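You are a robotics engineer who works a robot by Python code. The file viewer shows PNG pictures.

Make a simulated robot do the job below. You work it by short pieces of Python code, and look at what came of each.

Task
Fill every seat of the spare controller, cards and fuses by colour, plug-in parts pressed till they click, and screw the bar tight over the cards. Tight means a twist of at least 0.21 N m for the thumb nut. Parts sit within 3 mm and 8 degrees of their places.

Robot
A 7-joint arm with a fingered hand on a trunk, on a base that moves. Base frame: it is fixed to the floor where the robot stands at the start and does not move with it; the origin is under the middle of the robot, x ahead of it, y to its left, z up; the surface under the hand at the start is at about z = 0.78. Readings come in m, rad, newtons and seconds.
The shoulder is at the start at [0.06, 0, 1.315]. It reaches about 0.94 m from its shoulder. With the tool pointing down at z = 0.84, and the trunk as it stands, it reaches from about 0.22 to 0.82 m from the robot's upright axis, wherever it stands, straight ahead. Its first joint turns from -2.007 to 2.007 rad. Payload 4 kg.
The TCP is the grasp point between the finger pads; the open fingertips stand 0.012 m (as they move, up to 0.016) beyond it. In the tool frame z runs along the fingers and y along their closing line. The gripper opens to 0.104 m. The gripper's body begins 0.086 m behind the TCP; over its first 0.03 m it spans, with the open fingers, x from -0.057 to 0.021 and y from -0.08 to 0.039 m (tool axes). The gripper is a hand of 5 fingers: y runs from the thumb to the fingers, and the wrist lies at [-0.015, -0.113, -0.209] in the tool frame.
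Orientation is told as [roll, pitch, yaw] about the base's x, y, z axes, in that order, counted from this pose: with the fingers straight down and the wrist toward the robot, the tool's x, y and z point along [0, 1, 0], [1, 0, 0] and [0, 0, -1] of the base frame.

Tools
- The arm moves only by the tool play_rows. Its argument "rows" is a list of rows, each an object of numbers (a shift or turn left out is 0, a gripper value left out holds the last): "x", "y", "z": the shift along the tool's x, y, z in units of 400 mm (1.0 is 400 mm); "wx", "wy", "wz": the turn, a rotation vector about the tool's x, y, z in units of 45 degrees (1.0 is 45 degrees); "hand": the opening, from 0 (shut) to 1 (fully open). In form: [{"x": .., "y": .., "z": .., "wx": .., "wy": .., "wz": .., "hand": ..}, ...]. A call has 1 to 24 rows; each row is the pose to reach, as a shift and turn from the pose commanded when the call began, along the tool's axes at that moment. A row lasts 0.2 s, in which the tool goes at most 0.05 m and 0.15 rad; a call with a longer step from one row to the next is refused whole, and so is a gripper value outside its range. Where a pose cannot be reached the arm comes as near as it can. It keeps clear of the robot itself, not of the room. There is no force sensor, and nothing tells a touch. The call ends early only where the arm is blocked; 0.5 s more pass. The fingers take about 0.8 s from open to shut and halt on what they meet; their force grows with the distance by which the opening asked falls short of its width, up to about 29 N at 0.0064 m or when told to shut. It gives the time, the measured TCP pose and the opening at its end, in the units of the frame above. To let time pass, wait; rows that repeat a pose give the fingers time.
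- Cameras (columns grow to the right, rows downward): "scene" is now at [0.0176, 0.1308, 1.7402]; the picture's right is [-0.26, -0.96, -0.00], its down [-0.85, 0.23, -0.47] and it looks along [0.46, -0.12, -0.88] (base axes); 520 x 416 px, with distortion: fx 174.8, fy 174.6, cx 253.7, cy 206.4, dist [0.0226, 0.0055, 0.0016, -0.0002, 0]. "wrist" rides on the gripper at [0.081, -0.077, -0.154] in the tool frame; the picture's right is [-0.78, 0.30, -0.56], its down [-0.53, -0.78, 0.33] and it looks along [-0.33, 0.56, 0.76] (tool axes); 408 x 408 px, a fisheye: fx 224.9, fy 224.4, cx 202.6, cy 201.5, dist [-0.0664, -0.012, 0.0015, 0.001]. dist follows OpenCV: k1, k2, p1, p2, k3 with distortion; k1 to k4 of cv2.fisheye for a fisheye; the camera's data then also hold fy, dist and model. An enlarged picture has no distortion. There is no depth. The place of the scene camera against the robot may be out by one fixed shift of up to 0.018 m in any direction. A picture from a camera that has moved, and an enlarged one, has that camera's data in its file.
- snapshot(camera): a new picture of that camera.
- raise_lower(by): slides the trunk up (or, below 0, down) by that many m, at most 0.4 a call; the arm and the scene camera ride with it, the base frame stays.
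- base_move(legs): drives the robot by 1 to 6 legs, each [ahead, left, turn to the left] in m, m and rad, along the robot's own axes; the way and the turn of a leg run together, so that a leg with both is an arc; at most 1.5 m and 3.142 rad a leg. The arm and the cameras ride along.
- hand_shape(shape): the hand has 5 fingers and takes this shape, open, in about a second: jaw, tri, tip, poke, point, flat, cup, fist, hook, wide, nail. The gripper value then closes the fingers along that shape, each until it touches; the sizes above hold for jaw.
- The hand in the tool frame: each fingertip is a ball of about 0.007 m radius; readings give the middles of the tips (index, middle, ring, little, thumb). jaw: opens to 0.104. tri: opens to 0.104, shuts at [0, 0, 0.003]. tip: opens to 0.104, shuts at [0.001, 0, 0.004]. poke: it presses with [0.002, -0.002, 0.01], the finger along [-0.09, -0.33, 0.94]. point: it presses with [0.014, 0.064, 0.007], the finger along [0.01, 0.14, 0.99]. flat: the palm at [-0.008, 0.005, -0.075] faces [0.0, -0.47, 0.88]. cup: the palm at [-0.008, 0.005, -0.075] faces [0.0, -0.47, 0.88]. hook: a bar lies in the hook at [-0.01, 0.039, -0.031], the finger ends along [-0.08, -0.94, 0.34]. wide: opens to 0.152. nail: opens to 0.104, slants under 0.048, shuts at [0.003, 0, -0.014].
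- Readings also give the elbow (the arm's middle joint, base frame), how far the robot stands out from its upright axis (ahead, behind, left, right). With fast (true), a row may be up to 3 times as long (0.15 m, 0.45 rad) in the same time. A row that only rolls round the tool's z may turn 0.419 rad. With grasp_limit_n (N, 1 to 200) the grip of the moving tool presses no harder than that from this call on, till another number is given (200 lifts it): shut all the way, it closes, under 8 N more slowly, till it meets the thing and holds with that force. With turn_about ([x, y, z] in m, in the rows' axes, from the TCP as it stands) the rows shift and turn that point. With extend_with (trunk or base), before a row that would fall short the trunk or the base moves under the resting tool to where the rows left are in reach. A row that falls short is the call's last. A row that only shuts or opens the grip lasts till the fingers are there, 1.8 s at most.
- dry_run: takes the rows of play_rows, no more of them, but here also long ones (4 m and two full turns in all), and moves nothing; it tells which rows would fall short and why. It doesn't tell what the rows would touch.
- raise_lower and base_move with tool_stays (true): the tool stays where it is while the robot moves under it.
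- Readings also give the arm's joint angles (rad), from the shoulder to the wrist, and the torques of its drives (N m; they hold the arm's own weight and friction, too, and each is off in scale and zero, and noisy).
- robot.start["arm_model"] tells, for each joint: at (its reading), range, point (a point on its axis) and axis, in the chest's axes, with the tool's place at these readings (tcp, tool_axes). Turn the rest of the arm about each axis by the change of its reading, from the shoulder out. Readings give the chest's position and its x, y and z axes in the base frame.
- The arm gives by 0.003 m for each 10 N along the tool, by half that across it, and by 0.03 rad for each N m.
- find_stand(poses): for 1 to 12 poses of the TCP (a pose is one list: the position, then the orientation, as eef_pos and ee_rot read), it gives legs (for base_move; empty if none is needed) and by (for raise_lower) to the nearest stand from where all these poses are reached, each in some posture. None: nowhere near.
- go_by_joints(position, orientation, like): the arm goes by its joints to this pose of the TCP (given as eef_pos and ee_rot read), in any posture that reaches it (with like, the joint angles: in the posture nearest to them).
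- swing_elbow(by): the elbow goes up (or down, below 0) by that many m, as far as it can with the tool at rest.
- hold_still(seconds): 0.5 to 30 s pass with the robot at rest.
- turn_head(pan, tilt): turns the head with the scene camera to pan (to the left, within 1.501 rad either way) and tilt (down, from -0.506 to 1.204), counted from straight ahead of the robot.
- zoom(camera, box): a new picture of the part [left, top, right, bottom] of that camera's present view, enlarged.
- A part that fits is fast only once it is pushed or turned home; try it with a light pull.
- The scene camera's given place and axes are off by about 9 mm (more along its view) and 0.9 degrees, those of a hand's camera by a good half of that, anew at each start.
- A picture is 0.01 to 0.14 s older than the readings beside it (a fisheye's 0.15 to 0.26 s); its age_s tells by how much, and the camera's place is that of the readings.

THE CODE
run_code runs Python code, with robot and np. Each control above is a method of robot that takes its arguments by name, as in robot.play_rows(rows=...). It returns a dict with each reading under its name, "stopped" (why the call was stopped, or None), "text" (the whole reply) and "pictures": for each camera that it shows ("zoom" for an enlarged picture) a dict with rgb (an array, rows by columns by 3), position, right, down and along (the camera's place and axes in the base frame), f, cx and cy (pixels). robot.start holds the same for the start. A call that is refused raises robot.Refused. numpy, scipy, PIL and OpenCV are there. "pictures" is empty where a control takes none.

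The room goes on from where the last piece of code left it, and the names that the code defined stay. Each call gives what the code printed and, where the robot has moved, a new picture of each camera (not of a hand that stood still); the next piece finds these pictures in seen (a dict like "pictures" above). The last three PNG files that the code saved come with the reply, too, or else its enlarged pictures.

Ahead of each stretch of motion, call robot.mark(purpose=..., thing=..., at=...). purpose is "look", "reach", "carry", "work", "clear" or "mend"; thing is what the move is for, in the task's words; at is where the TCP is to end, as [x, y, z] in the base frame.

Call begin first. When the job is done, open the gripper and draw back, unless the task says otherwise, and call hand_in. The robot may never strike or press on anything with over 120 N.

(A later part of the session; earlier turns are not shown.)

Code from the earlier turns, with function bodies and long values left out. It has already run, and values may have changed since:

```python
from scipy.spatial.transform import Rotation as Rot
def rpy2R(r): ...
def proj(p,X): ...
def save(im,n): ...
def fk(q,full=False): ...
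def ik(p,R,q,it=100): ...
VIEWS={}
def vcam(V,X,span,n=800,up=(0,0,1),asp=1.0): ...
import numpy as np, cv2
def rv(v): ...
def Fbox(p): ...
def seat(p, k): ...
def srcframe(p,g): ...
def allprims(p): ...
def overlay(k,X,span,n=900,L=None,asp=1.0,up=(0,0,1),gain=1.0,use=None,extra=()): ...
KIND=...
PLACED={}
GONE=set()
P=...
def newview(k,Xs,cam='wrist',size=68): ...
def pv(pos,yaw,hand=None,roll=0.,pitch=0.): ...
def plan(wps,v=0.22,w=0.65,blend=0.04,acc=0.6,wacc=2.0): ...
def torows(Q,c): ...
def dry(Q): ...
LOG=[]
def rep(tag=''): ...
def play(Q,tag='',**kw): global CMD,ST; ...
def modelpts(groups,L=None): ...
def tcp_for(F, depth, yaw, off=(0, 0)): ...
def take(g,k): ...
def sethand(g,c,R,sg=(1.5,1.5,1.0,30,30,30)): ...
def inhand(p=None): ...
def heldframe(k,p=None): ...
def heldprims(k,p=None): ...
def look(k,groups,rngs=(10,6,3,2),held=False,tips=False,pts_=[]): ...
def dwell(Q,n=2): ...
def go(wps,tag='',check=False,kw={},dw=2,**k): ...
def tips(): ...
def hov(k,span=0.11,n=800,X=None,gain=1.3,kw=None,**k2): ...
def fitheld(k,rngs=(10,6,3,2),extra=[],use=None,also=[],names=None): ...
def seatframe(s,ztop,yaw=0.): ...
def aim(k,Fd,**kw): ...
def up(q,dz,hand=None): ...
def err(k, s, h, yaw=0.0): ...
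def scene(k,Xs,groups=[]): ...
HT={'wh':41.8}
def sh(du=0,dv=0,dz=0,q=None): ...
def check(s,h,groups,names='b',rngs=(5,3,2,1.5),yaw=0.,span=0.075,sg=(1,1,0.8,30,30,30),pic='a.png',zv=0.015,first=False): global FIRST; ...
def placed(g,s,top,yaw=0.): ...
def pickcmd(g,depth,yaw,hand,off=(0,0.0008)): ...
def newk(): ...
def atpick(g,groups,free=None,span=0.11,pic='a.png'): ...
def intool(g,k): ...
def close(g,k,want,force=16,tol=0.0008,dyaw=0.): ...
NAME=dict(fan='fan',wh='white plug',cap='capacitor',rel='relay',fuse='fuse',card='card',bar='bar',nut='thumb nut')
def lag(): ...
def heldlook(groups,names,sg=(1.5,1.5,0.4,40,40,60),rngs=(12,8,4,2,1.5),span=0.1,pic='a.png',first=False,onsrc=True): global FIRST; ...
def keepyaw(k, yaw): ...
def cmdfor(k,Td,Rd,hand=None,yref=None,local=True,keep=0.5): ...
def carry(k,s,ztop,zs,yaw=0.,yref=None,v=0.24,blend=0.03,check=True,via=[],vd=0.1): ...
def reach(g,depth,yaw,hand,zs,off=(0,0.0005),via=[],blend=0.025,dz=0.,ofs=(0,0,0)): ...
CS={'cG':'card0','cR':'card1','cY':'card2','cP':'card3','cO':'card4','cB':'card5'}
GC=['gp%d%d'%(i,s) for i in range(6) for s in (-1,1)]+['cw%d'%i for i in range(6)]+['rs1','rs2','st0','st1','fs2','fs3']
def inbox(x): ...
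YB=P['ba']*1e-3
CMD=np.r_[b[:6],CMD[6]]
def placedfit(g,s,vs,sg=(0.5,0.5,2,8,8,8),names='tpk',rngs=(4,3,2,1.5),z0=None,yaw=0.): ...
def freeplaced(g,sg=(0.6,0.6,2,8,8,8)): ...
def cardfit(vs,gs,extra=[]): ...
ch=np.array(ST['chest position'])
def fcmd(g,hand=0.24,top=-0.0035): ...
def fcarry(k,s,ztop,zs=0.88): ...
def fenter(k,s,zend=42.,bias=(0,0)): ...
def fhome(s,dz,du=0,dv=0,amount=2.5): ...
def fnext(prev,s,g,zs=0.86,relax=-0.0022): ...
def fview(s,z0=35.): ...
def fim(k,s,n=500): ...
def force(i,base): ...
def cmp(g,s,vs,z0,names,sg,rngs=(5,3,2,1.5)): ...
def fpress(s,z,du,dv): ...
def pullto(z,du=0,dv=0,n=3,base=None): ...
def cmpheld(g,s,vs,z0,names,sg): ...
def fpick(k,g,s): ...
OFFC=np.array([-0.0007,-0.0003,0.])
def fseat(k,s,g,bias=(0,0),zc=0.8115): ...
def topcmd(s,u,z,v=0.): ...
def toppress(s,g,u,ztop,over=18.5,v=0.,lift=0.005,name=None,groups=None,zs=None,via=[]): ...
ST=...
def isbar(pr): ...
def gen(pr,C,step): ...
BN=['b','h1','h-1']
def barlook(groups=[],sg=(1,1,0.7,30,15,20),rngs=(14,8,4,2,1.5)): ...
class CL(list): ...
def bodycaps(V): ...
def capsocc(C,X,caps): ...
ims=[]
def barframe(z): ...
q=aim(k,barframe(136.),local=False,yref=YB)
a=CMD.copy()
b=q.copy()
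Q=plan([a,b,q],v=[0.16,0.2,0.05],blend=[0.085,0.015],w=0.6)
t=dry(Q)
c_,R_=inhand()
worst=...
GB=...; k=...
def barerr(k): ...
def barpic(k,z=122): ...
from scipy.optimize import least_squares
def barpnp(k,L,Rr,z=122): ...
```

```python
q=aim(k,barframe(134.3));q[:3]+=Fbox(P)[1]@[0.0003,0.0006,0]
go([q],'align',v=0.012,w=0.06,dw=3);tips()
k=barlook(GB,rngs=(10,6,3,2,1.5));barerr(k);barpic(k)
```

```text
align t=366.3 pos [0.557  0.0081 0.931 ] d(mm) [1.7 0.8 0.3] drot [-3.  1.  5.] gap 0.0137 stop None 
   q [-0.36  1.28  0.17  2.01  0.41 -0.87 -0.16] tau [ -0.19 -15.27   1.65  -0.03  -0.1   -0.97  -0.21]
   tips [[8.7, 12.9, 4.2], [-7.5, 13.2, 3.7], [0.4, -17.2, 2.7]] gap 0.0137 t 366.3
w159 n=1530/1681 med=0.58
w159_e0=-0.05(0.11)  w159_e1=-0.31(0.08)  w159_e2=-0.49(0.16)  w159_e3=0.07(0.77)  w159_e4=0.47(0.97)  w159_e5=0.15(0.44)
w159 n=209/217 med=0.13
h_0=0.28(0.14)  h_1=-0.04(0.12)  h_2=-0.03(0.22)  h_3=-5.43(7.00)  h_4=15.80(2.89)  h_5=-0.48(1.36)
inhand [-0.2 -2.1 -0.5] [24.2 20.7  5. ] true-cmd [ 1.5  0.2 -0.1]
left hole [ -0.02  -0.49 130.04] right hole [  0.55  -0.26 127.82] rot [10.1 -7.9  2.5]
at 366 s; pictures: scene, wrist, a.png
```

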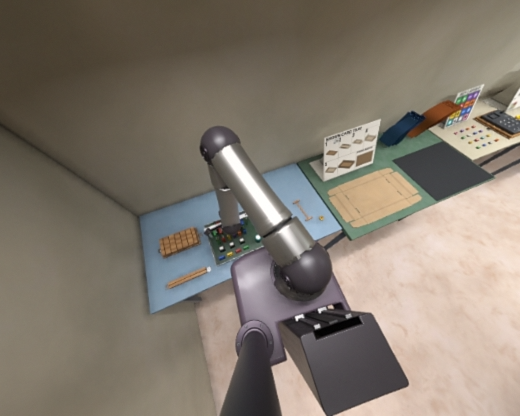

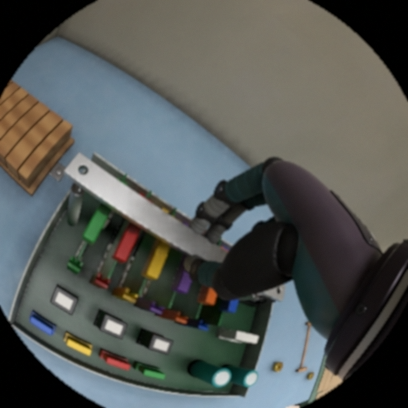

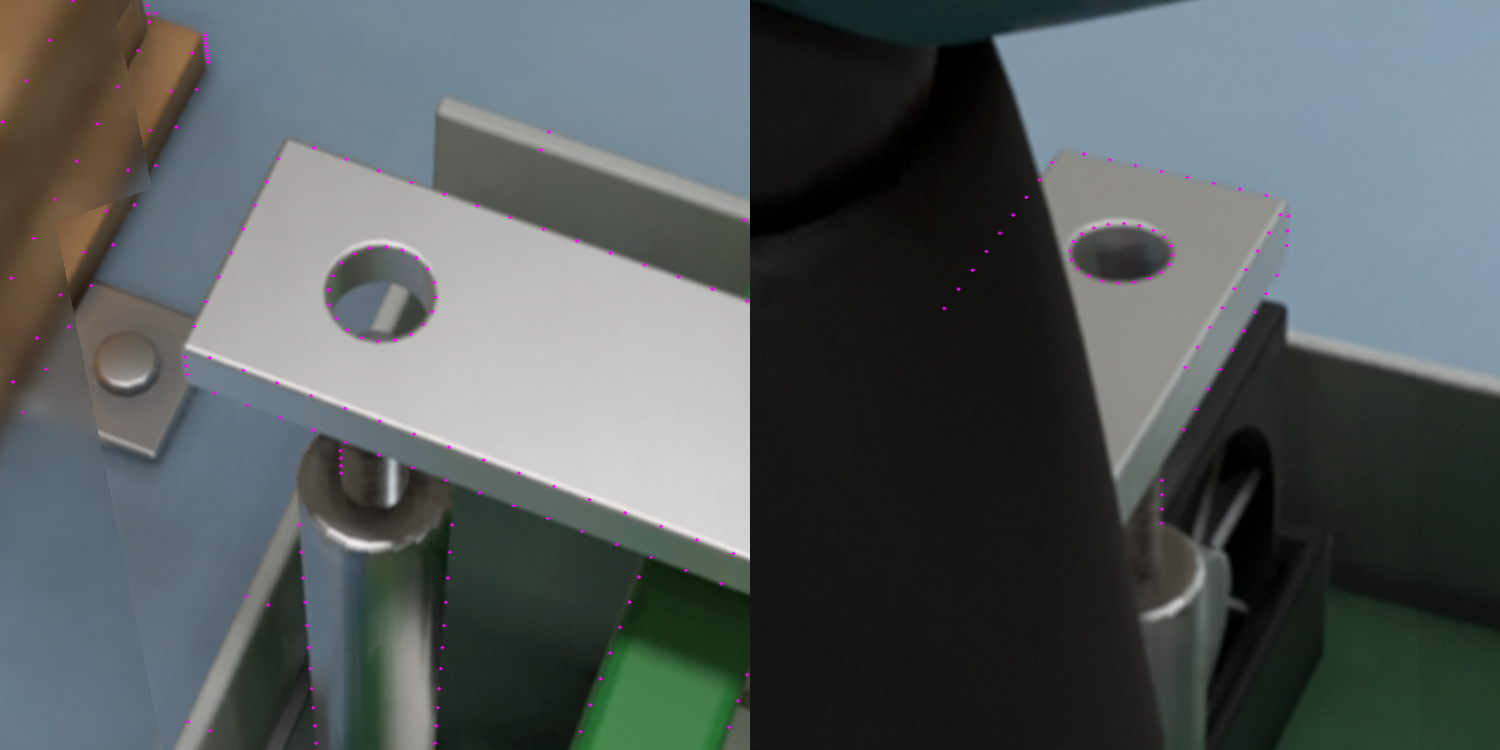

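```python
import inspect
print(ST['text'])
import dis
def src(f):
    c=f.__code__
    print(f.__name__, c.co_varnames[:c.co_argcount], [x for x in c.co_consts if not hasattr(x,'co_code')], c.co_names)
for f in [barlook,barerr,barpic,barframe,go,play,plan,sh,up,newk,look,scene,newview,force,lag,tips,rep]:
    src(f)
barerr('w159'); barpic('w159')
```

```text
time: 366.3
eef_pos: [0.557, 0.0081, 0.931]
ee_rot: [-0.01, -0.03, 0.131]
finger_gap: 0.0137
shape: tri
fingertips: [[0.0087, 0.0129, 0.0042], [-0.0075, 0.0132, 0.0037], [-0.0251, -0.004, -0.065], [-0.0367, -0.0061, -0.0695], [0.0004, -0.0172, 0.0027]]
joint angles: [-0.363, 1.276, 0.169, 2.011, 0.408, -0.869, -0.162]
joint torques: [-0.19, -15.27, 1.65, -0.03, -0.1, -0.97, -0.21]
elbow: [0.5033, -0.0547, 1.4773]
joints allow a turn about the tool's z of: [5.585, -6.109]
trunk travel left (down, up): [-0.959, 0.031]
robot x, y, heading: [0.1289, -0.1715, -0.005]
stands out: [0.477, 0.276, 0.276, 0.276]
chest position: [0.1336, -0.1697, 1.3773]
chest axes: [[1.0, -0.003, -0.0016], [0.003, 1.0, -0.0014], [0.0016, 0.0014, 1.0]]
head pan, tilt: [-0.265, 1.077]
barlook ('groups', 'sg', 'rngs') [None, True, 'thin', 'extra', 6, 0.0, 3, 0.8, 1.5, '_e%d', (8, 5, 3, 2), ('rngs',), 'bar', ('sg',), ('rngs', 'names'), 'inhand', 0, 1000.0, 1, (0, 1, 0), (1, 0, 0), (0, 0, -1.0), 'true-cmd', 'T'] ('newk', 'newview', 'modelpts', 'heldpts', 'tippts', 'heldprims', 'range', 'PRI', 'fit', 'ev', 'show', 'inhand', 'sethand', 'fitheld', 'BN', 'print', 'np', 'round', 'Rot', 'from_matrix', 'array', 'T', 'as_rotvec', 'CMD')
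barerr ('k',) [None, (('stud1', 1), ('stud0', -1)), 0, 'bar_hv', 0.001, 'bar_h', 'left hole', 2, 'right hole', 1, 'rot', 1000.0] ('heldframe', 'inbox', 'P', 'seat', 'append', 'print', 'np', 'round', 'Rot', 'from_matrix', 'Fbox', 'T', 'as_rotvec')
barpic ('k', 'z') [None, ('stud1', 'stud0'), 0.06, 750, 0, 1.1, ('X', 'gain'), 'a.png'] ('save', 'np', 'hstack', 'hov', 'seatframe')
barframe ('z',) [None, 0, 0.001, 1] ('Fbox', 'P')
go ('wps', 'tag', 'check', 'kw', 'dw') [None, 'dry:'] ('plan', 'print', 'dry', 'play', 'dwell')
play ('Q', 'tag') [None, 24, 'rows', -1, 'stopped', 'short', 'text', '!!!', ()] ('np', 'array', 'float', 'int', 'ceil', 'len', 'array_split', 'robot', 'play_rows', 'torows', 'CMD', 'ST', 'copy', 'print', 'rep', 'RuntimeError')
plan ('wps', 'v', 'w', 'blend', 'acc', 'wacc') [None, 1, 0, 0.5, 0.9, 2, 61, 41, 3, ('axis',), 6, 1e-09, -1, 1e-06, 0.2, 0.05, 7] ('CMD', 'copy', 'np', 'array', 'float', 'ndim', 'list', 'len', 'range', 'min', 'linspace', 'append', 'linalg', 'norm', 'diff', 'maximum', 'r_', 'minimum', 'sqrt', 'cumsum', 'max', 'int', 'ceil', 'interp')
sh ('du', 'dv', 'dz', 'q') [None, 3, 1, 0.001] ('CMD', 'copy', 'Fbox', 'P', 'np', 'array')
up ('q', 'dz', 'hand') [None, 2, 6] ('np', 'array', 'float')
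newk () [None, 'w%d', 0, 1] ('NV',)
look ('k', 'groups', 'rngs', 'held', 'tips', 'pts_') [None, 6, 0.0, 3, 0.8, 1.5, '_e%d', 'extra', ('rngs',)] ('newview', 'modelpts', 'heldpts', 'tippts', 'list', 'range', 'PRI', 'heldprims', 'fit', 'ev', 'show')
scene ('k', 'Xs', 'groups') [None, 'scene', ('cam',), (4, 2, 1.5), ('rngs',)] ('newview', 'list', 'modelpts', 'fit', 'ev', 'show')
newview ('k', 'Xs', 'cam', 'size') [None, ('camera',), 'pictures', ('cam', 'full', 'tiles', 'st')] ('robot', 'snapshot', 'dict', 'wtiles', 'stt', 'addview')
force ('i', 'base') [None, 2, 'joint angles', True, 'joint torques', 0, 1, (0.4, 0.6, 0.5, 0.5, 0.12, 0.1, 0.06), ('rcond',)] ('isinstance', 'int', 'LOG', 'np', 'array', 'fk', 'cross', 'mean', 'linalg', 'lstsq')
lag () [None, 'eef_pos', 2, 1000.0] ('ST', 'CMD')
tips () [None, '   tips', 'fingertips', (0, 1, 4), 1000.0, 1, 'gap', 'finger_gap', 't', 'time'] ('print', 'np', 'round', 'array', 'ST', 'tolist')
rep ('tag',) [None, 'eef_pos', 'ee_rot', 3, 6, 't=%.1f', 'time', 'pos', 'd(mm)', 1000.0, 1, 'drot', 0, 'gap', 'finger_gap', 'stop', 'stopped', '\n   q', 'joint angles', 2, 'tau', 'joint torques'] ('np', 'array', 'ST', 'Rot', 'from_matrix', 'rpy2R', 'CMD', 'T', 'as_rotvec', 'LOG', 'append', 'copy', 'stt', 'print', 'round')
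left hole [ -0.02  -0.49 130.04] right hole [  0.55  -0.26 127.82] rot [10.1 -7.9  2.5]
at 366 s; pictures: a.png
```

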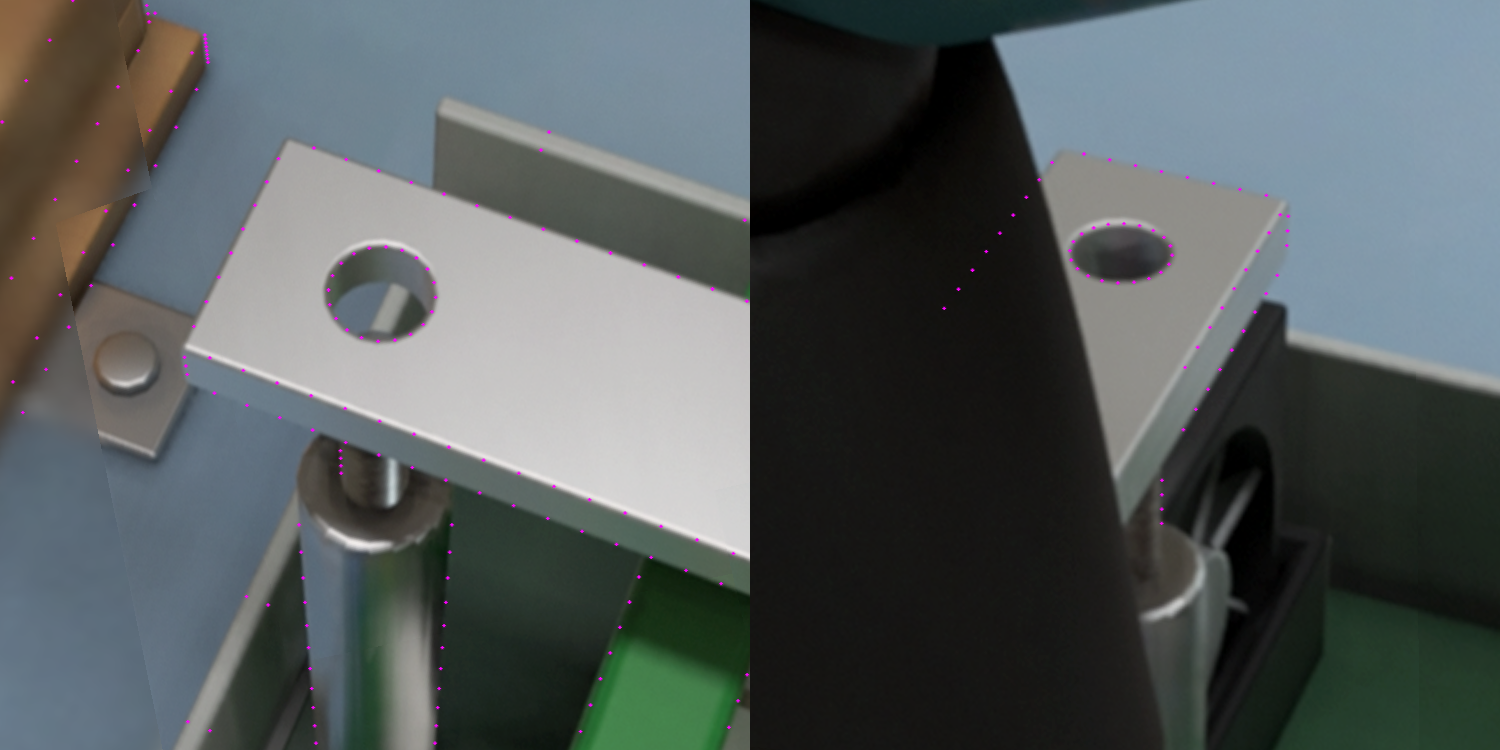

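```python
robot.mark(purpose='carry',thing='bar',at=[0.556,0.008,0.905])
i0=len(LOG)-1
q1=sh(-0.25,0.35,-1.5); q2=sh(-0.25,0.35,-11)
go([q1,q2],'bar on pins',v=0.015,blend=0.001,dw=3)
tips(); print(force(len(LOG)-1,[i0]))
k=barlook(GB); barerr(k); barpic(k,116)
```

```text
bar on pins t=367.8 pos [0.5558 0.009  0.9191] d(mm) [ 0.8  1.4 -0.6] drot [-3. -1.  5.] gap 0.014 stop None 
   q [-0.37  1.31  0.17  1.99  0.4  -0.88 -0.16] tau [  0.28 -15.35   1.32   0.31  -0.21  -0.8   -0.19]
   tips [[8.7, 12.9, 4.2], [-10.6, 13.3, 3.7], [0.4, -17.2, 2.7]] gap 0.014 t 367.8
[-0.3478 -0.0946 -0.4098]
w160 n=1609/1754 med=0.57
w160_e0=0.60(0.10)  w160_e1=-0.71(0.07)  w160_e2=-0.04(0.16)  w160_e3=0.44(0.61)  w160_e4=0.20(0.97)  w160_e5=-1.65(0.41)
w160 n=206/213 med=0.15
h_0=-0.20(0.14)  h_1=-0.04(0.12)  h_2=-0.06(0.22)  h_3=-1.98(6.88)  h_4=-1.40(2.91)  h_5=11.82(1.40)
inhand [-0.4 -2.1 -0.6] [22.1 19.5 16.8] true-cmd [ 1.5  0.9 -0.5]
left hole [  1.06   0.32 118.63] right hole [ -0.89   0.56 116.64] rot [  9.  -10.   -8.9]
at 368 s; pictures: scene, wrist, a.png
```

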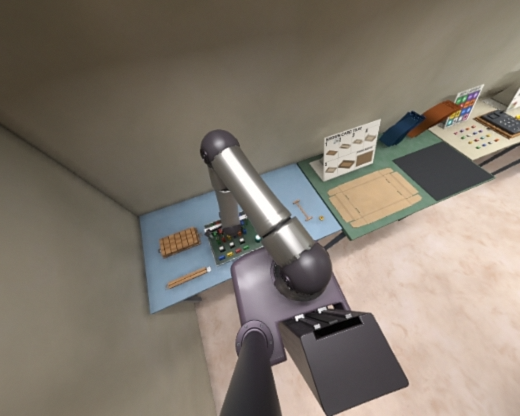

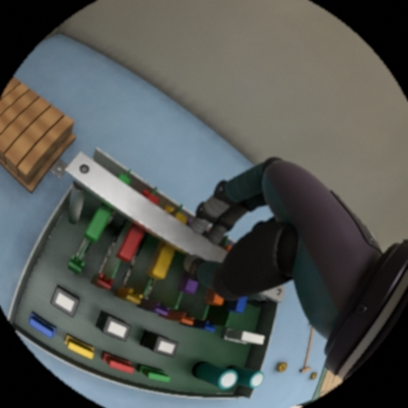

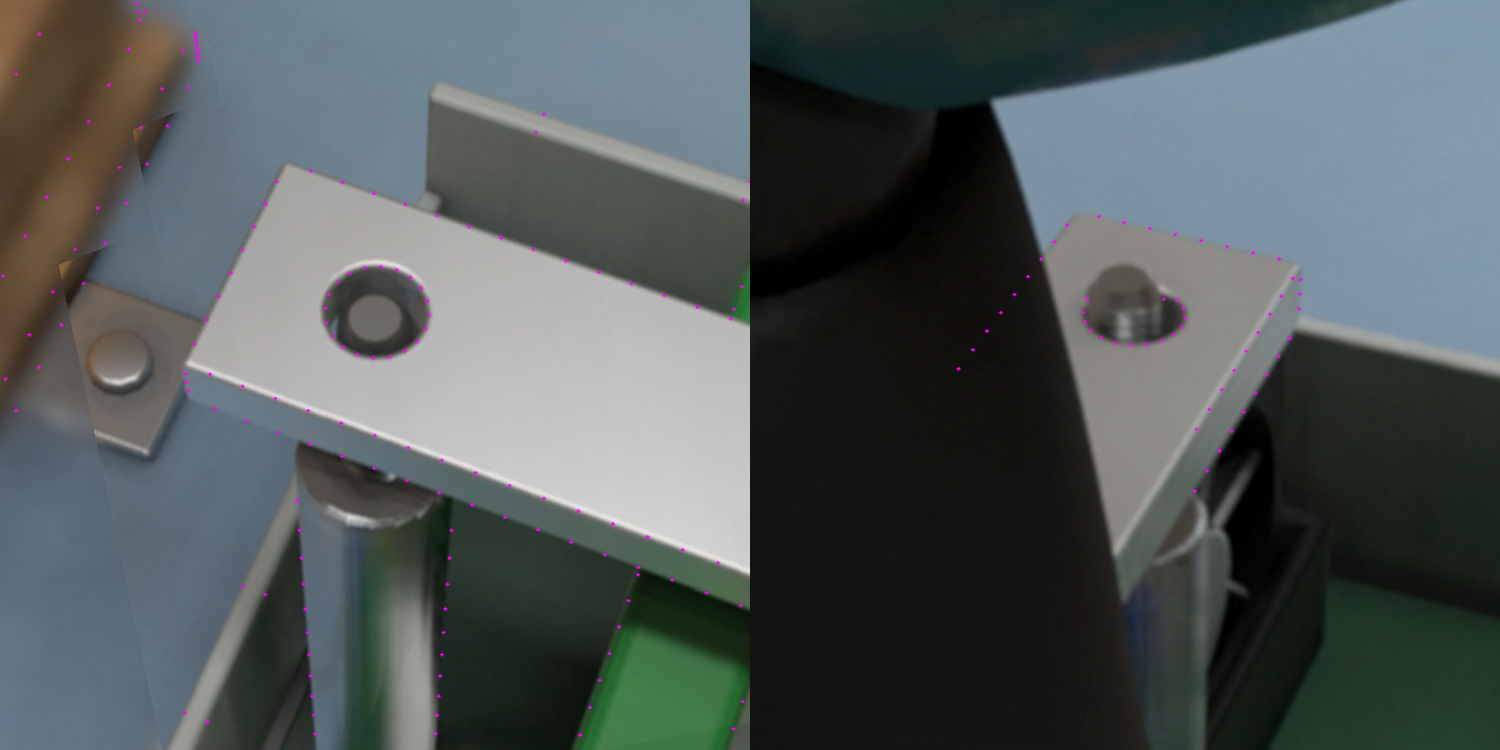

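```python
print(type(LOG[-1]), len(LOG[-1]), [type(x) for x in LOG[-1]])
S=set()
for L in LOG:
    s=L[2]
    if s.get('shape')=='tri':
        t=np.array(s['fingertips'])*1000
        key=round(s['finger_gap']*1000)
        if key in S: continue
        S.add(key)
        print(L[0],round(L[1][6],3),key,np.round(t[[0,1,4]],1).tolist())
F=heldframe(k); print(F)
print({n:v for n,v in P.items() if n.startswith('c') and len(n)<8 and not n[1].isupper()})
```

```text
<class 'tuple'> 3 [<class 'str'>, <class 'numpy.ndarray'>, <class 'dict'>]
way 0.55 56 [[8.2, 35.0, 4.2], [-9.0, 35.6, 4.2], [0.0, -35.0, 2.7]]
hover 0.3 31 [[9.2, 22.5, 3.9], [-10.0, 21.9, 4.9], [0.2, -24.6, 3.0]]
down 0.3 30 [[9.2, 22.5, 3.9], [-10.0, 21.9, 4.9], [0.2, -24.6, 3.0]]
grip 0.0 6 [[5.1, 10.1, 3.6], [-8.3, 11.3, 3.3], [-3.0, -11.8, 3.0]]
wait 0.0 4 [[13.9, 6.1, 2.8], [-8.7, 11.7, 4.6], [-2.0, -12.8, 3.0]]
ease 0.0 7 [[9.1, 10.9, 4.9], [-9.4, 10.2, 3.0], [1.8, -13.3, 3.2]]
loosen 0.17 17 [[8.9, 15.8, 3.7], [-8.8, 15.3, 3.9], [1.3, -17.0, 2.7]]
regrip 0.0 10 [[7.8, 12.2, 3.4], [-8.9, 12.4, 4.1], [-0.3, -11.7, 3.4]]
press15 0.0 11 [[7.8, 12.2, 3.4], [-7.9, 10.2, 3.1], [-0.1, -12.0, 2.3]]
open 0.28 29 [[7.8, 21.9, 3.8], [-8.5, 22.7, 3.7], [-0.5, -22.9, 2.6]]
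to fan 0.32 32 [[8.3, 22.7, 4.6], [-7.6, 23.7, 4.3], [-0.1, -23.8, 3.2]]
open 0.28 28 [[9.6, 20.7, 3.6], [-8.8, 19.6, 3.9], [-0.8, -22.0, 3.2]]
to cap1 0.47 48 [[8.9, 30.3, 3.4], [-7.7, 31.3, 3.8], [0.5, -32.7, 2.5]]
grip 0.0 25 [[9.2, 18.0, 2.6], [-7.9, 19.3, 3.3], [1.1, -20.7, 3.2]]
carry 0.0 23 [[8.7, 17.2, 5.0], [-9.5, 19.3, 3.9], [-0.8, -21.9, 2.8]]
press 0.0 24 [[8.4, 16.8, 3.7], [-8.2, 17.0, 4.2], [-0.8, -21.9, 2.8]]
open 0.42 44 [[9.1, 28.8, 3.4], [-9.0, 28.8, 3.8], [0.1, -30.5, 3.3]]
press 0.0 26 [[9.1, 19.1, 3.0], [-8.7, 19.9, 3.5], [-0.6, -19.1, 3.2]]
open 0.42 43 [[9.4, 27.9, 4.1], [-9.5, 29.2, 4.2], [-0.2, -29.5, 2.8]]
regrip 0.0 27 [[9.3, 20.5, 3.8], [-9.4, 21.6, 3.4], [0.1, -22.2, 2.9]]
pull 0.0 22 [[10.0, 19.1, 4.5], [-8.7, 19.9, 4.1], [0.3, -18.6, 3.6]]
away 0.9 96 [[8.8, 53.7, 4.2], [-9.0, 54.0, 3.9], [0.4, -55.2, 2.7]]
shape 1.0 101 [[7.4, 56.2, 3.6], [-9.4, 55.0, 4.1], [0.2, -58.9, 2.2]]
to cY 0.15 15 [[8.6, 14.3, 4.1], [-8.8, 15.5, 3.0], [0.5, -14.1, 2.8]]
press 0.0 8 [[9.4, 9.4, 3.4], [-9.7, 10.0, 3.3], [0.3, -11.1, 2.1]]
open 0.15 14 [[9.5, 15.3, 4.1], [-9.6, 14.5, 3.4], [-0.5, -14.5, 3.5]]
open 0.15 13 [[9.5, 14.9, 4.8], [-7.8, 15.4, 3.9], [-0.1, -16.3, 2.2]]
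lift 0.8 81 [[9.2, 48.1, 4.5], [-8.9, 48.5, 4.4], [-0.2, -49.2, 3.2]]
joints 0.8 80 [[9.2, 48.1, 4.5], [-8.9, 48.5, 4.4], [-0.4, -50.6, 2.4]]
shape 1.0 100 [[8.9, 58.0, 2.8], [-8.9, 54.5, 4.3], [-0.3, -59.1, 0.9]]
down 0.33 36 [[9.9, 23.9, 3.6], [-9.5, 24.5, 4.0], [0.0, -25.9, 3.8]]
(array([0.5544, 0.0079, 0.9198]), array([[ 0.9933, -0.115 , -0.0089],
       [ 0.1149,  0.9933, -0.0101],
       [ 0.01  ,  0.009 ,  0.9999]]))
{'cp': np.float64(32.016737853342185), 'cw_0': np.float64(-42.56965699212262), 'cw_1': np.float64(0.6675180454575487), 'cw_h': np.float64(11.603965299555178), 'cw_w': np.float64(8.938118405417104), 'cb_1': 44.0, 'cb_h': 10.0, 'cb_w': 8.5, 'cs_u': np.float64(-120.06189056780761), 'cs_v': np.float64(-195.11908655806255), 'cs_p': np.float64(60.05803337978222), 'cs_h': np.float64(8.853788357888886), 'cs_r': np.float64(16.859409726609393), 'cap_hb': np.float64(52.864097562735964), 'cap_h': np.float64(59.939602421717105), 'cap_e': np.float64(0.30106920711343094), 'cap_r': np.float64(15.841231873289084), 'cap_lr': np.float64(11.933535393881893), 'cap_fr': 12.0, 'cd_th': np.float64(15.775226701306213), 'cd_tu': np.float64(63.66532549303194), 'cd_tv': np.float64(11.488555035984232), 'cd_h': 88.2, 'cd_pz': np.float64(14.02362672448872), 'cd_u': np.float64(99.93816693395198), 'cd_v': np.float64(1.9547336140620546), 'cd_su': 25.0, 'cd_sv': 10.0, 'cd_sz0': 21.0, 'cd_sz1': 56.0, 'cd_sl': 38.0, 'cd_ku': np.float64(-20.858042059348858), 'cd_kh': 100.0, 'cd_kl': np.float64(35.987528913246), 'cap1x': np.float64(778.2497420037373), 'cap1y': np.float64(-106.79739246755169), 'cap1a': 0.0, 'cap2x': np.float64(775.1126699214342), 'cap2y': np.float64(-488.52773721887996), 'cap2a': 0.0}
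at 368 s; pictures: none, as the robot has not moved
```

```python
q1=sh(-0.1,-0.4,-10.6)
go([q1],'bar down',v=0.03,dw=1)
print(force(len(LOG)-1,[i0]))
robot.mark(purpose='clear',thing='bar',at=[0.555,0.007,0.945])
q=CMD.copy(); Q=[]
for h in (0.2,0.3): q=q.copy(); q[6]=h; Q.append(q)
play(np.array(Q),'open'); tips()
go([up(CMD,0.035,0.34)],'rise',v=0.12,dw=2)
HELD=None
PLACED['bar']=(0,0,107.3,np.eye(3))
print(list(PLACED.items())[:2], GONE if 'GONE' in globals() else None)
k=newk()
try:
    look(k,GB+['bar@'])
except Exception as e:
    import traceback; traceback.print_exc()
```

```text
bar down t=368.7 pos [0.5559 0.0071 0.9089] d(mm) [ 1.  -0.1 -0.2] drot [-3.  1.  7.] gap 0.014 stop None 
   q [-0.36  1.34  0.16  1.96  0.39 -0.89 -0.15] tau [  0.56 -14.84   1.12  -0.22  -0.19  -0.91  -0.13]
[ 1.1556  0.1572 -2.3684]
open t=370.3 pos [0.5558 0.0069 0.9092] d(mm) [ 0.9 -0.3  0.1] drot [-3.  1.  5.] gap 0.0299 stop None 
   q [-0.36  1.34  0.16  1.96  0.39 -0.89 -0.15] tau [  0.17 -15.11   1.35  -0.01  -0.15  -0.84  -0.19]
   tips [[9.2, 22.6, 4.1], [-8.7, 22.8, 4.0], [0.2, -24.4, 2.3]] gap 0.0299 t 370.3
rise t=371.4 pos [0.5554 0.0061 0.9443] d(mm) [ 0.5 -1.1  0.2] drot [-3. -1.  5.] gap 0.0343 stop None 
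   q [-0.36  1.24  0.17  2.04  0.42 -0.86 -0.16] tau [  0.36 -15.2    1.1   -0.07  -0.16  -0.76  -0.19]
[('wh', (np.float64(-49.69710243445806), np.float64(-174.7257503216595), 43.8, array([[ 1., -0.,  0.],
       [ 0.,  1.,  0.],
       [ 0.,  0.,  1.]]))), ('fan', (np.float64(24.963863958290634), np.float64(-178.0186540567091), np.float64(57.444736787444846), array([[ 1., -0.,  0.],
       [ 0.,  1.,  0.],
       [ 0.,  0.,  1.]])))] {'wh', 'rel1', 'cO', 'fG', 'fan', 'rel2', 'cY', 'cG', 'cP', 'fY', 'fB', 'cR', 'cB', 'cap1', 'fR', 'rel3', 'bar', 'cap2'}
w161 n=1679/1846 med=0.78
w161_e0=0.23(0.11)  w161_e1=0.57(0.10)  w161_e2=-0.88(0.19)  w161_e3=0.33(0.92)  w161_e4=2.71(0.96)  w161_e5=-0.71(0.48)
at 371 s; pictures: scene, wrist, 2623_zoom.png, 2624_zoom.png, 2625_zoom.png
```

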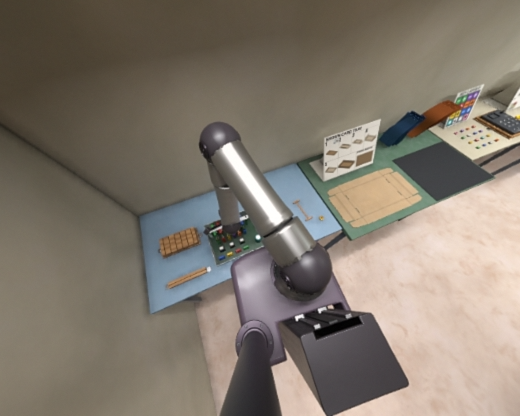

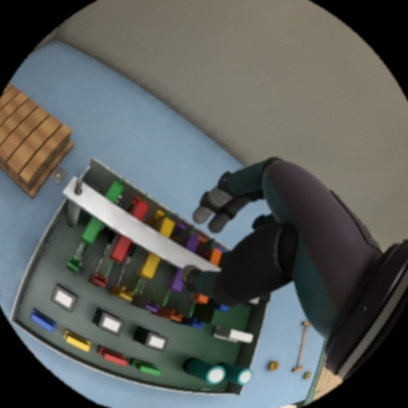

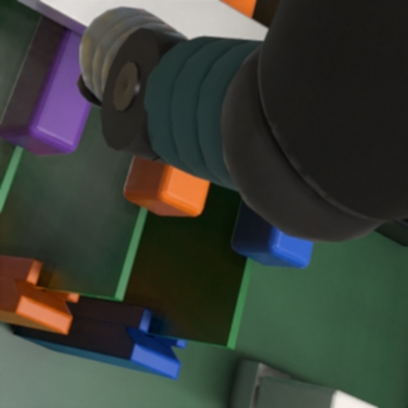

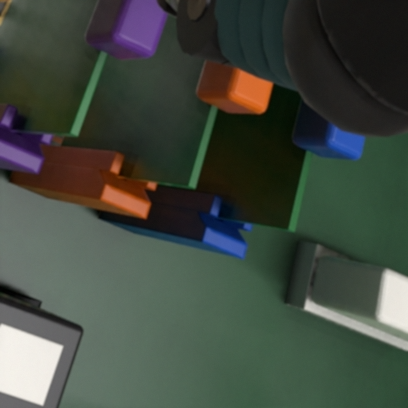

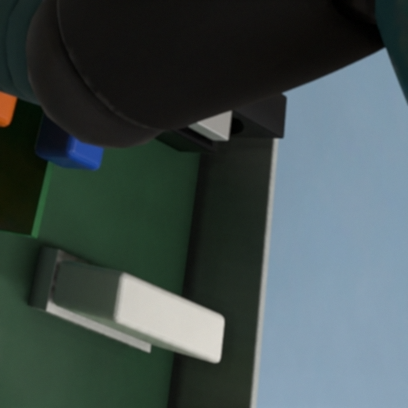

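```python
ims=[overlay(k,seatframe(s,108)[0],0.07,750,gain=1.1) for s in ('stud1','stud0')]
save(np.hstack(ims),'a.png')
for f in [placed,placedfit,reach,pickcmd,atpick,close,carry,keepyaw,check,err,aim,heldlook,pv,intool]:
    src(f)
```

```text
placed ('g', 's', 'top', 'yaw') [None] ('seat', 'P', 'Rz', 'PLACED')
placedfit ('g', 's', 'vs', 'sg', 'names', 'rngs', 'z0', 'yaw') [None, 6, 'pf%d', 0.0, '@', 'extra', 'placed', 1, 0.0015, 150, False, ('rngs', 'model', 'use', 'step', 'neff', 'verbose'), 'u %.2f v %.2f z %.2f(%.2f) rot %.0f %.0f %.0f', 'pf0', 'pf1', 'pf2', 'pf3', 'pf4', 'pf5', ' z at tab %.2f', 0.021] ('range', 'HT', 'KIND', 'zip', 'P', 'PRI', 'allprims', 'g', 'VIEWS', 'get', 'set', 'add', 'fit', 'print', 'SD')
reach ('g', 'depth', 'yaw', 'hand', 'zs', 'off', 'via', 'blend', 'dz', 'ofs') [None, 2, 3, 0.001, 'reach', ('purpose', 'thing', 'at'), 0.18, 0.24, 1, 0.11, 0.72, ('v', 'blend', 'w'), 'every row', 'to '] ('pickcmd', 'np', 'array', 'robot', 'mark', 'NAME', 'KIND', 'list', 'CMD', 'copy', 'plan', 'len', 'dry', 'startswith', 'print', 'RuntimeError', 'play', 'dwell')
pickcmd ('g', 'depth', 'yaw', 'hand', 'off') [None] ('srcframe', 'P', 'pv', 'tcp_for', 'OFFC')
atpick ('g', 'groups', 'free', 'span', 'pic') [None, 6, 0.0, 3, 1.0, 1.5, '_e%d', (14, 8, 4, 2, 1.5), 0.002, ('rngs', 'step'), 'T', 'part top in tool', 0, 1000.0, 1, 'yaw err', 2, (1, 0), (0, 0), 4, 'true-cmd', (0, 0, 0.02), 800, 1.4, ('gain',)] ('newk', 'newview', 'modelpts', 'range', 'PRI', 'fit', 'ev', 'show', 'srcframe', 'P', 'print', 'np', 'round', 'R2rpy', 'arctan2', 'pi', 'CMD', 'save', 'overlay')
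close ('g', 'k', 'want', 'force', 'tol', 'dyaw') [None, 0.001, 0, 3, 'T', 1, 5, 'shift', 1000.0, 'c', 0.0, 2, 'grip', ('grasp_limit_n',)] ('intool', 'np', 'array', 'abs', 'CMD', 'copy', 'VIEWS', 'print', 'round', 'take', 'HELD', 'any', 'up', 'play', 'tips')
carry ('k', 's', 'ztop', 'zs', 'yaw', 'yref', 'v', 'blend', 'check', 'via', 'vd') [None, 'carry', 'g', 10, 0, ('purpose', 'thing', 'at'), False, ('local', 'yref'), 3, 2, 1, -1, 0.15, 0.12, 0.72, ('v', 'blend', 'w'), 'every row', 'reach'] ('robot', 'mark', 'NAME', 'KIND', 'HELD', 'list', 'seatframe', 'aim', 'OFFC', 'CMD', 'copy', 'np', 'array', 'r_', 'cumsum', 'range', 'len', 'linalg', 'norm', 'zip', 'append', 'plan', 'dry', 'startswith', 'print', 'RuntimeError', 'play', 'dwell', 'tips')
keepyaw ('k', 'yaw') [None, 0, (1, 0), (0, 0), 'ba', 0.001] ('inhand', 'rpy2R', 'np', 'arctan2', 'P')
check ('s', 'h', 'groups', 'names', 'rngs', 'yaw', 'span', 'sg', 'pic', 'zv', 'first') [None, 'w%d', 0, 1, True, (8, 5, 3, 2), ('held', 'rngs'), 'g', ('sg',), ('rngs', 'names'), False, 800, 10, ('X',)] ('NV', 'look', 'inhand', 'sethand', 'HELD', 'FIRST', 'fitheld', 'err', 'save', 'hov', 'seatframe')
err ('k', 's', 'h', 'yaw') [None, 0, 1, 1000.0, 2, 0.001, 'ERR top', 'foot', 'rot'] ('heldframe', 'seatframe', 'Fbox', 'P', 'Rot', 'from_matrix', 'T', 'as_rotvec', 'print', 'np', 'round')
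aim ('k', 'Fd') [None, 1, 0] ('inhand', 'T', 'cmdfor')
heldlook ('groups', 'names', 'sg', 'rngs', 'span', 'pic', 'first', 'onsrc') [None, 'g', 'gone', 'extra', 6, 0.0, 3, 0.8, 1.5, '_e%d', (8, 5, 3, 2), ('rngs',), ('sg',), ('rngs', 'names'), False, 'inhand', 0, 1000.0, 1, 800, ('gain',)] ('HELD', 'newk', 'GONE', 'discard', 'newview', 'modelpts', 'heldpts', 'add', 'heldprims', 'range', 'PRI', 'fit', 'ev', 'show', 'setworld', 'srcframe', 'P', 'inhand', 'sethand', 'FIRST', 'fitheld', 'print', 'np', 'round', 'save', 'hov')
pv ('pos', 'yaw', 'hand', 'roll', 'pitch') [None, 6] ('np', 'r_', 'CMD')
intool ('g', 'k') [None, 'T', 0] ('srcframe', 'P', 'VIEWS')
at 371 s; pictures: a.png
```

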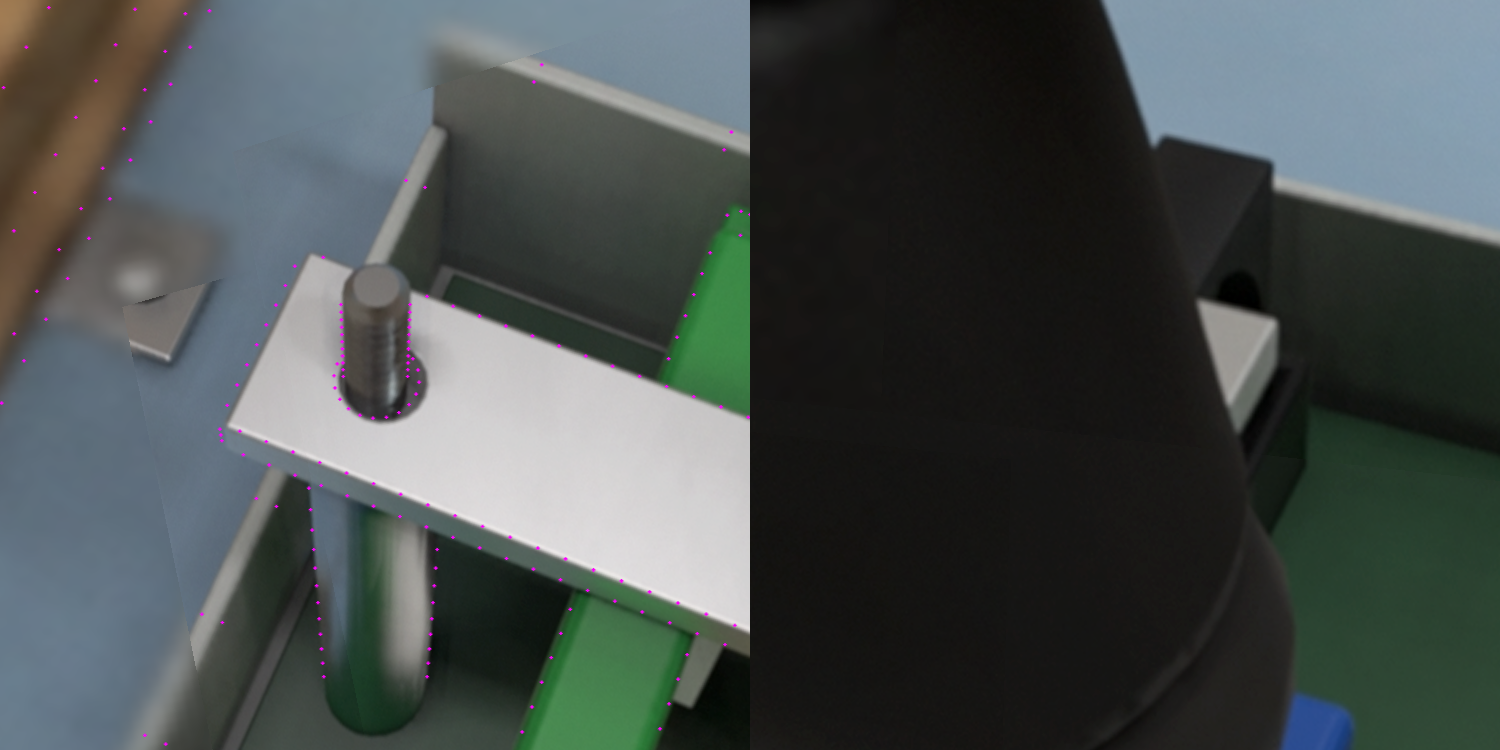

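```python
am=robot.start['arm_model']; print(am if not isinstance(am,dict) else {a:b for a,b in am.items()})
print(ch)
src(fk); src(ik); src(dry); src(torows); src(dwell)
print(seatframe('stud0',125.5), seatframe('stud1',125.5))
```

```text
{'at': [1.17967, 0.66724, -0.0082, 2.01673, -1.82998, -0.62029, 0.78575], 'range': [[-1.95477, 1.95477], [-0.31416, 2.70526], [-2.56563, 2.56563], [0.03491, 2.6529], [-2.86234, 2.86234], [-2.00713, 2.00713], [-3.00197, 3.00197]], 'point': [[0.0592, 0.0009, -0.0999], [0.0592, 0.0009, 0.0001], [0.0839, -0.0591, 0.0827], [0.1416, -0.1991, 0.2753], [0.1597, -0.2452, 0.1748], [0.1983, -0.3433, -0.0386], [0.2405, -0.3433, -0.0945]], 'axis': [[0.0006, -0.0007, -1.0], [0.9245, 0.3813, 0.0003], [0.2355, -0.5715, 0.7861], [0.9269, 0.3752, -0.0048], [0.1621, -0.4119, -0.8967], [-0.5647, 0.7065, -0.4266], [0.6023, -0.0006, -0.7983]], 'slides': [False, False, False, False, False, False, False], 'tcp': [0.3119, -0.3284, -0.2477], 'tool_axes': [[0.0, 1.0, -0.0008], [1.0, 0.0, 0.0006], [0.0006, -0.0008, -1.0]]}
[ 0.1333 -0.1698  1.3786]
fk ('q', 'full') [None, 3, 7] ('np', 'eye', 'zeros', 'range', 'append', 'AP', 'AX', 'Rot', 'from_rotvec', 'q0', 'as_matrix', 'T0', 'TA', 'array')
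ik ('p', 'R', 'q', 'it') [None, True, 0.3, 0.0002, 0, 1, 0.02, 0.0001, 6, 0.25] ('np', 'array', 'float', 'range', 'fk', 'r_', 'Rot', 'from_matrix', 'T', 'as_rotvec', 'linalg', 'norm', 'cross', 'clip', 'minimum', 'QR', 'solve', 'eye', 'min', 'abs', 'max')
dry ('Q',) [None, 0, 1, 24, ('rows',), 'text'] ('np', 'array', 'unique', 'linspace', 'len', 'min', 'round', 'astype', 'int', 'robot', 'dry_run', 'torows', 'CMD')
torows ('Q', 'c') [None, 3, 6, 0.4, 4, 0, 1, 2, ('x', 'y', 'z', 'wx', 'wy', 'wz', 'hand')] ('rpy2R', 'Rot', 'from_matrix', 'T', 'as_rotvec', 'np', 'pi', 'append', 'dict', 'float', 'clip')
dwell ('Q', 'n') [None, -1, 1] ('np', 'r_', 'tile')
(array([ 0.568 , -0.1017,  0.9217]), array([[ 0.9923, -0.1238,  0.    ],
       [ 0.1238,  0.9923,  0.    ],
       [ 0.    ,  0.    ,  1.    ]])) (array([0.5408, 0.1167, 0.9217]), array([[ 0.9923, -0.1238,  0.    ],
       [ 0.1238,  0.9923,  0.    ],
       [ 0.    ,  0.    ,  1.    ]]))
at 371 s; pictures: none, as the robot has not moved
```

```python
def rows_unwrapped(Q,c=None):
    c=CMD if c is None else c
    R0=rpy2R(c[3:6]) if True else None
    rows=[]; prev=np.zeros(3)
    for q in Q:
        R=rpy2R(q[3:6]); d=R0.T@(q[:3]-c[:3])/0.4
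        rv=Rot.from_matrix(R0.T@R).as_rotvec()
        rows.append(dict(x=float(d[0]),y=float(d[1]),z=float(d[2]),wx=float(rv[0]/(np.pi/4)),wy=float(rv[1]/(np.pi/4)),wz=float(rv[2]/(np.pi/4)),hand=float(q[6])))
    return rows
for s in ('stud0','stud1'):
    p=seatframe(s,128)[0]
    for sgn in (1,-1):
        Q=[pv(p+[0,0,0.02],0.12),pv(p,0.12)]+[pv(p,0.12+sgn*0.3*i) for i in range(1,22)]
        t=robot.dry_run(rows=torows(np.array(Q),CMD))['text']
        print(s,sgn,t[:700])
```

```text
stud0 1 every row is in reach
fingertips at the last pose, as now bent (base frame): [[0.591, -0.089, 0.92], [0.595, -0.107, 0.92], [0.565, -0.127, 0.98], [0.566, -0.139, 0.986], [0.543, -0.105, 0.921]]
stud0 -1 every row is in reach
fingertips at the last pose, as now bent (base frame): [[0.592, -0.09, 0.92], [0.595, -0.108, 0.92], [0.564, -0.127, 0.98], [0.565, -0.139, 0.986], [0.543, -0.104, 0.921]]
stud1 1 every row is in reach
fingertips at the last pose, as now bent (base frame): [[0.564, 0.129, 0.92], [0.567, 0.112, 0.92], [0.538, 0.091, 0.98], [0.539, 0.079, 0.986], [0.516, 0.114, 0.921]]
stud1 -1 every row is in reach
fingertips at the last pose, as now bent (base frame): [[0.564, 0.129, 0.92], [0.567, 0.111, 0.92], [0.537, 0.092, 0.98], [0.537, 0.079, 0.986], [0.516, 0.114, 0.921]]
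at 371 s; pictures: scene, wrist
```

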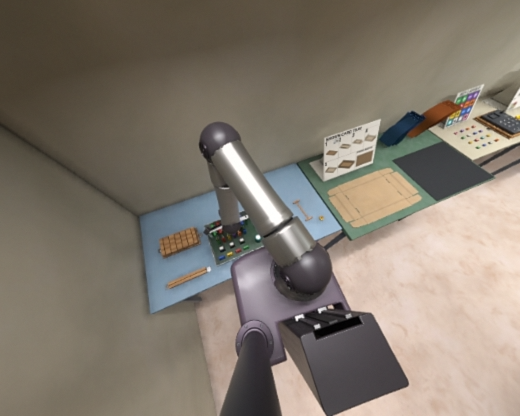

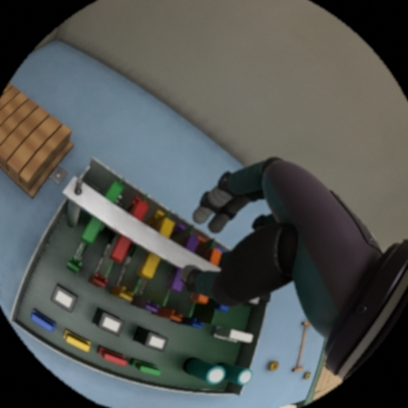

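```python
qn=np.array(ST['joint angles']); print(fk(qn)[0], ST['eef_pos'], ch)
def ikmin(p,R,q,it=60,W=np.ones(7)):
    q=np.array(q,float)
    for _ in range(it):
        o=fk(q,True); pp,RR=o[0],o[1]; Ps,As=o[2],o[3]
        e=np.r_[p-pp,Rot.from_matrix(R@RR.T).as_rotvec()]
        if np.linalg.norm(e)<1e-6: break
        J=np.vstack([np.cross(As,pp-Ps).T,np.array(As).T])
        Jw=J*W
        dq=W*(Jw.T@np.linalg.solve(Jw@Jw.T+1e-6*np.eye(6),e))
        q+=dq*min(1,0.1/np.abs(dq).max())
    return q
o=fk(qn,True); print([np.shape(x) for x in o])
```

```text
[ 0.4218  0.1786 -0.4325] [0.5554, 0.0061, 0.9443] [ 0.1333 -0.1698  1.3786]
[(3,), (3, 3), (7, 3), (7, 3)]
at 371 s; pictures: none, as the robot has not moved
```

```python
def trace(p,yaws,q):
    out=[]
    for y in yaws:
        q=ikmin(p-ch,rpy2R([0,0,y]),q); out.append(q.copy())
    return np.array(out)
for s in ('stud0','stud1'):
    p=seatframe(s,125)[0]
    q=qn.copy()
    for a in np.linspace(0,1,10): q=ikmin((1-a)*np.array(ST['eef_pos'])+a*p-ch,rpy2R([0,0,0.12]),q)
    print(s)
    ys=np.arange(0.12,4.0,0.05); A=trace(p,ys,q); ys2=np.arange(0.12,-4.0,-0.05); B=trace(p,ys2,q)
    Y=np.r_[ys[::-1],ys2[1:]]; C=np.r_[A[::-1],B[1:]]
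    d=np.abs(np.diff(C,axis=0)).max(1)/0.05
    for i in range(0,len(Y)-1,7): print('%.2f'%Y[i],np.round(C[i],2),'rate %.1f'%d[i:i+7].max())
```

```text
stud0
3.97 [-0.58  1.39 -0.32  1.42 -3.05 -0.96 -0.48] rate 0.4
3.62 [-0.49  1.4  -0.3   1.35 -2.9  -1.08 -0.33] rate 0.4
3.27 [-0.39  1.41 -0.29  1.31 -2.75 -1.14 -0.18] rate 0.5
2.92 [-0.3   1.4  -0.27  1.33 -2.59 -1.14 -0.03] rate 0.5
2.57 [-0.21  1.38 -0.24  1.38 -2.43 -1.09  0.1 ] rate 0.5
2.22 [-0.13  1.35 -0.21  1.47 -2.25 -1.    0.2 ] rate 0.7
1.87 [-0.04  1.32 -0.15  1.58 -2.03 -0.87  0.25] rate 0.9
1.52 [ 0.06  1.29 -0.07  1.71 -1.76 -0.73  0.22] rate 1.4
1.17 [ 0.14  1.28  0.02  1.83 -1.35 -0.62  0.05] rate 1.5
0.82 [ 0.1   1.28  0.02  1.93 -0.83 -0.68 -0.11] rate 1.4
0.47 [ 0.02  1.29  0.02  2.01 -0.38 -0.78 -0.13] rate 1.2
0.12 [-0.07  1.3   0.06  2.04  0.04 -0.85 -0.09] rate 1.2
-0.23 [-0.15  1.3   0.12  2.03  0.45 -0.86 -0.04] rate 1.2
-0.58 [-0.21  1.3   0.18  1.97  0.87 -0.86 -0.03] rate 1.2
-0.93 [-0.22  1.31  0.25  1.88  1.27 -0.88 -0.07] rate 1.0
-1.28 [-0.18  1.33  0.33  1.76  1.6  -0.96 -0.09] rate 0.8
-1.63 [-0.12  1.36  0.39  1.63  1.85 -1.06 -0.06] rate 0.6
-1.98 [-0.06  1.4   0.45  1.51  2.06 -1.14  0.01] rate 0.5
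-2.33 [ 0.    1.44  0.49  1.41  2.24 -1.2   0.13] rate 0.5
-2.68 [ 0.08  1.46  0.52  1.34  2.4  -1.22  0.27] rate 0.5
-3.03 [ 0.16  1.48  0.54  1.31  2.55 -1.19  0.43] rate 0.5
-3.38 [ 0.26  1.48  0.55  1.33  2.68 -1.11  0.6 ] rate 0.5
-3.73 [ 0.36  1.47  0.56  1.38  2.8  -0.98  0.76] rate 0.5
stud1
3.97 [-0.26  1.79  1.09  1.   -1.23  1.64 -2.74] rate 0.7
3.62 [-0.18  1.81  1.14  0.99 -1.13  1.59 -2.51] rate 0.7
3.27 [-0.08  1.83  1.18  1.03 -1.05  1.48 -2.26] rate 0.8
2.92 [ 0.04  1.84  1.19  1.12 -1.01  1.32 -2.  ] rate 0.8
2.57 [ 0.16  1.85  1.17  1.25 -1.    1.11 -1.72] rate 0.9
2.22 [ 0.27  1.83  1.12  1.4  -1.04  0.85 -1.41] rate 1.3
1.87 [ 0.32  1.75  1.01  1.54 -1.11  0.53 -1.02] rate 2.0
1.52 [ 0.11  1.48  0.65  1.68 -1.09  0.   -0.48] rate 1.8
1.17 [-0.2   1.33  0.32  1.78 -0.53 -0.41 -0.41] rate 1.4
0.82 [-0.37  1.3   0.23  1.85 -0.08 -0.59 -0.37] rate 1.2
0.47 [-0.5   1.3   0.21  1.86  0.34 -0.7  -0.32] rate 1.2
0.12 [-0.6   1.3   0.23  1.82  0.77 -0.76 -0.3 ] rate 1.2
-0.23 [-0.64  1.32  0.28  1.74  1.17 -0.84 -0.32] rate 1.0
-0.58 [-0.64  1.36  0.36  1.62  1.5  -0.96 -0.33] rate 0.8
-0.93 [-0.62  1.4   0.43  1.47  1.76 -1.1  -0.29] rate 0.6
-1.28 [-0.59  1.45  0.48  1.33  1.96 -1.22 -0.21] rate 0.5
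-1.63 [-0.55  1.51  0.53  1.19  2.14 -1.33 -0.09] rate 0.5
-1.98 [-0.5   1.55  0.56  1.07  2.3  -1.39  0.07] rate 0.6
-2.33 [-0.44  1.58  0.6   1.    2.45 -1.41  0.25] rate 0.6
-2.68 [-0.36  1.59  0.62  0.99  2.58 -1.37  0.45] rate 0.6
-3.03 [-0.27  1.59  0.64  1.03  2.7  -1.26  0.66] rate 0.6
-3.38 [-0.17  1.56  0.65  1.13  2.81 -1.09  0.86] rate 0.7
-3.73 [-0.07  1.54  0.65  1.26  2.9  -0.86  1.05] rate 0.8
at 371 s; pictures: none, as the robot has not moved
```

```python
print(srcframe('nut1',P) if True else None)
print(pickcmd('nut1',0.0012,1.4,0.39), OFFC, NAME.get('nut'), KIND.get('nut1'), HT.get('nut'))
```

```text
Traceback (most recent call last):
  File "code214", line 1, in <module>
    print(srcframe('nut1',P) if True else None)
          ~~~~~~~~^^^^^^^^^^
TypeError: unhashable type: 'dict'
at 371 s; pictures: none, as the robot has not moved
```

```python
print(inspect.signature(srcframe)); print(srcframe(P,'nut1'))
print(pickcmd('nut1',0.0012,1.4,0.39), OFFC, NAME.get('nut'), KIND.get('nut1'), HT.get('nut'))
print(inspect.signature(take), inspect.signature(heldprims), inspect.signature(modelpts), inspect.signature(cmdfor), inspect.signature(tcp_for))
print([ (x['name'] if isinstance(x,dict) and 'name' in x else None) for x in allprims(P)][:0])
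A=allprims(P); print(type(A), len(A)); print(A[0] if isinstance(A,list) else list(A.items())[0])
```

```text
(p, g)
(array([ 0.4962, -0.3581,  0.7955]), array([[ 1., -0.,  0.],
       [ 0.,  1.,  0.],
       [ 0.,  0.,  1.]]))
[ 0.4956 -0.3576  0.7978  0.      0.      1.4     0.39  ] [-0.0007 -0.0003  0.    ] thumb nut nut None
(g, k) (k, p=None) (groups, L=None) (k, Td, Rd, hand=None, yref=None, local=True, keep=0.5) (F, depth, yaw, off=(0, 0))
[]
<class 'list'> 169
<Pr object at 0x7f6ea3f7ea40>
at 371 s; pictures: none, as the robot has not moved
```

```python
print(sorted(set(p.g for p in allprims(P))))
reach('nut1',0.003,1.4,0.39,0.945)
tips()
k=atpick('nut1',['st0','cap1@','cap2@','wr','wb'])
```

```text
['bar', 'bar@', 'box', 'cB', 'cB@', 'cG', 'cG@', 'cO', 'cO@', 'cP', 'cP@', 'cR', 'cR@', 'cY', 'cY@', 'cap1', 'cap1@', 'cap2', 'cap2@', 'fB', 'fB@', 'fG', 'fG@', 'fR', 'fR@', 'fY', 'fY@', 'fan', 'fan@', 'nut1', 'nut2', 'rack', 'rel1', 'rel1@', 'rel2', 'rel2@', 'rel3', 'rel3@', 'strip', 'wh', 'wh@']
to nut1 t=375.9 pos [ 0.496  -0.3595  0.7956] d(mm) [ 0.4 -1.6 -0.4] drot [ 3. -1. -2.] gap 0.0395 stop None 
   q [ 0.48  1.72 -0.4   1.26 -1.82 -1.06  0.05] tau [ -0.23 -16.05  -2.37  -1.73   0.03  -0.74  -0.2 ]
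   tips [[9.0, 27.3, 3.5], [-8.8, 27.3, 3.6], [0.0, -28.2, 2.8]] gap 0.0395 t 375.9
w162 n=1701/1739 med=0.50
w162_e0=-0.02(0.17)  w162_e1=0.89(0.20)  w162_e2=-0.50(0.20)  w162_e3=0.67(0.62)  w162_e4=0.02(0.88)  w162_e5=0.05(0.54)
w162 part top in tool [-0.2  0.4 -0.6] yaw err -0.174 true-cmd [ 0.3 -0.6 -1.1]
at 376 s; pictures: scene, wrist, a.png
```

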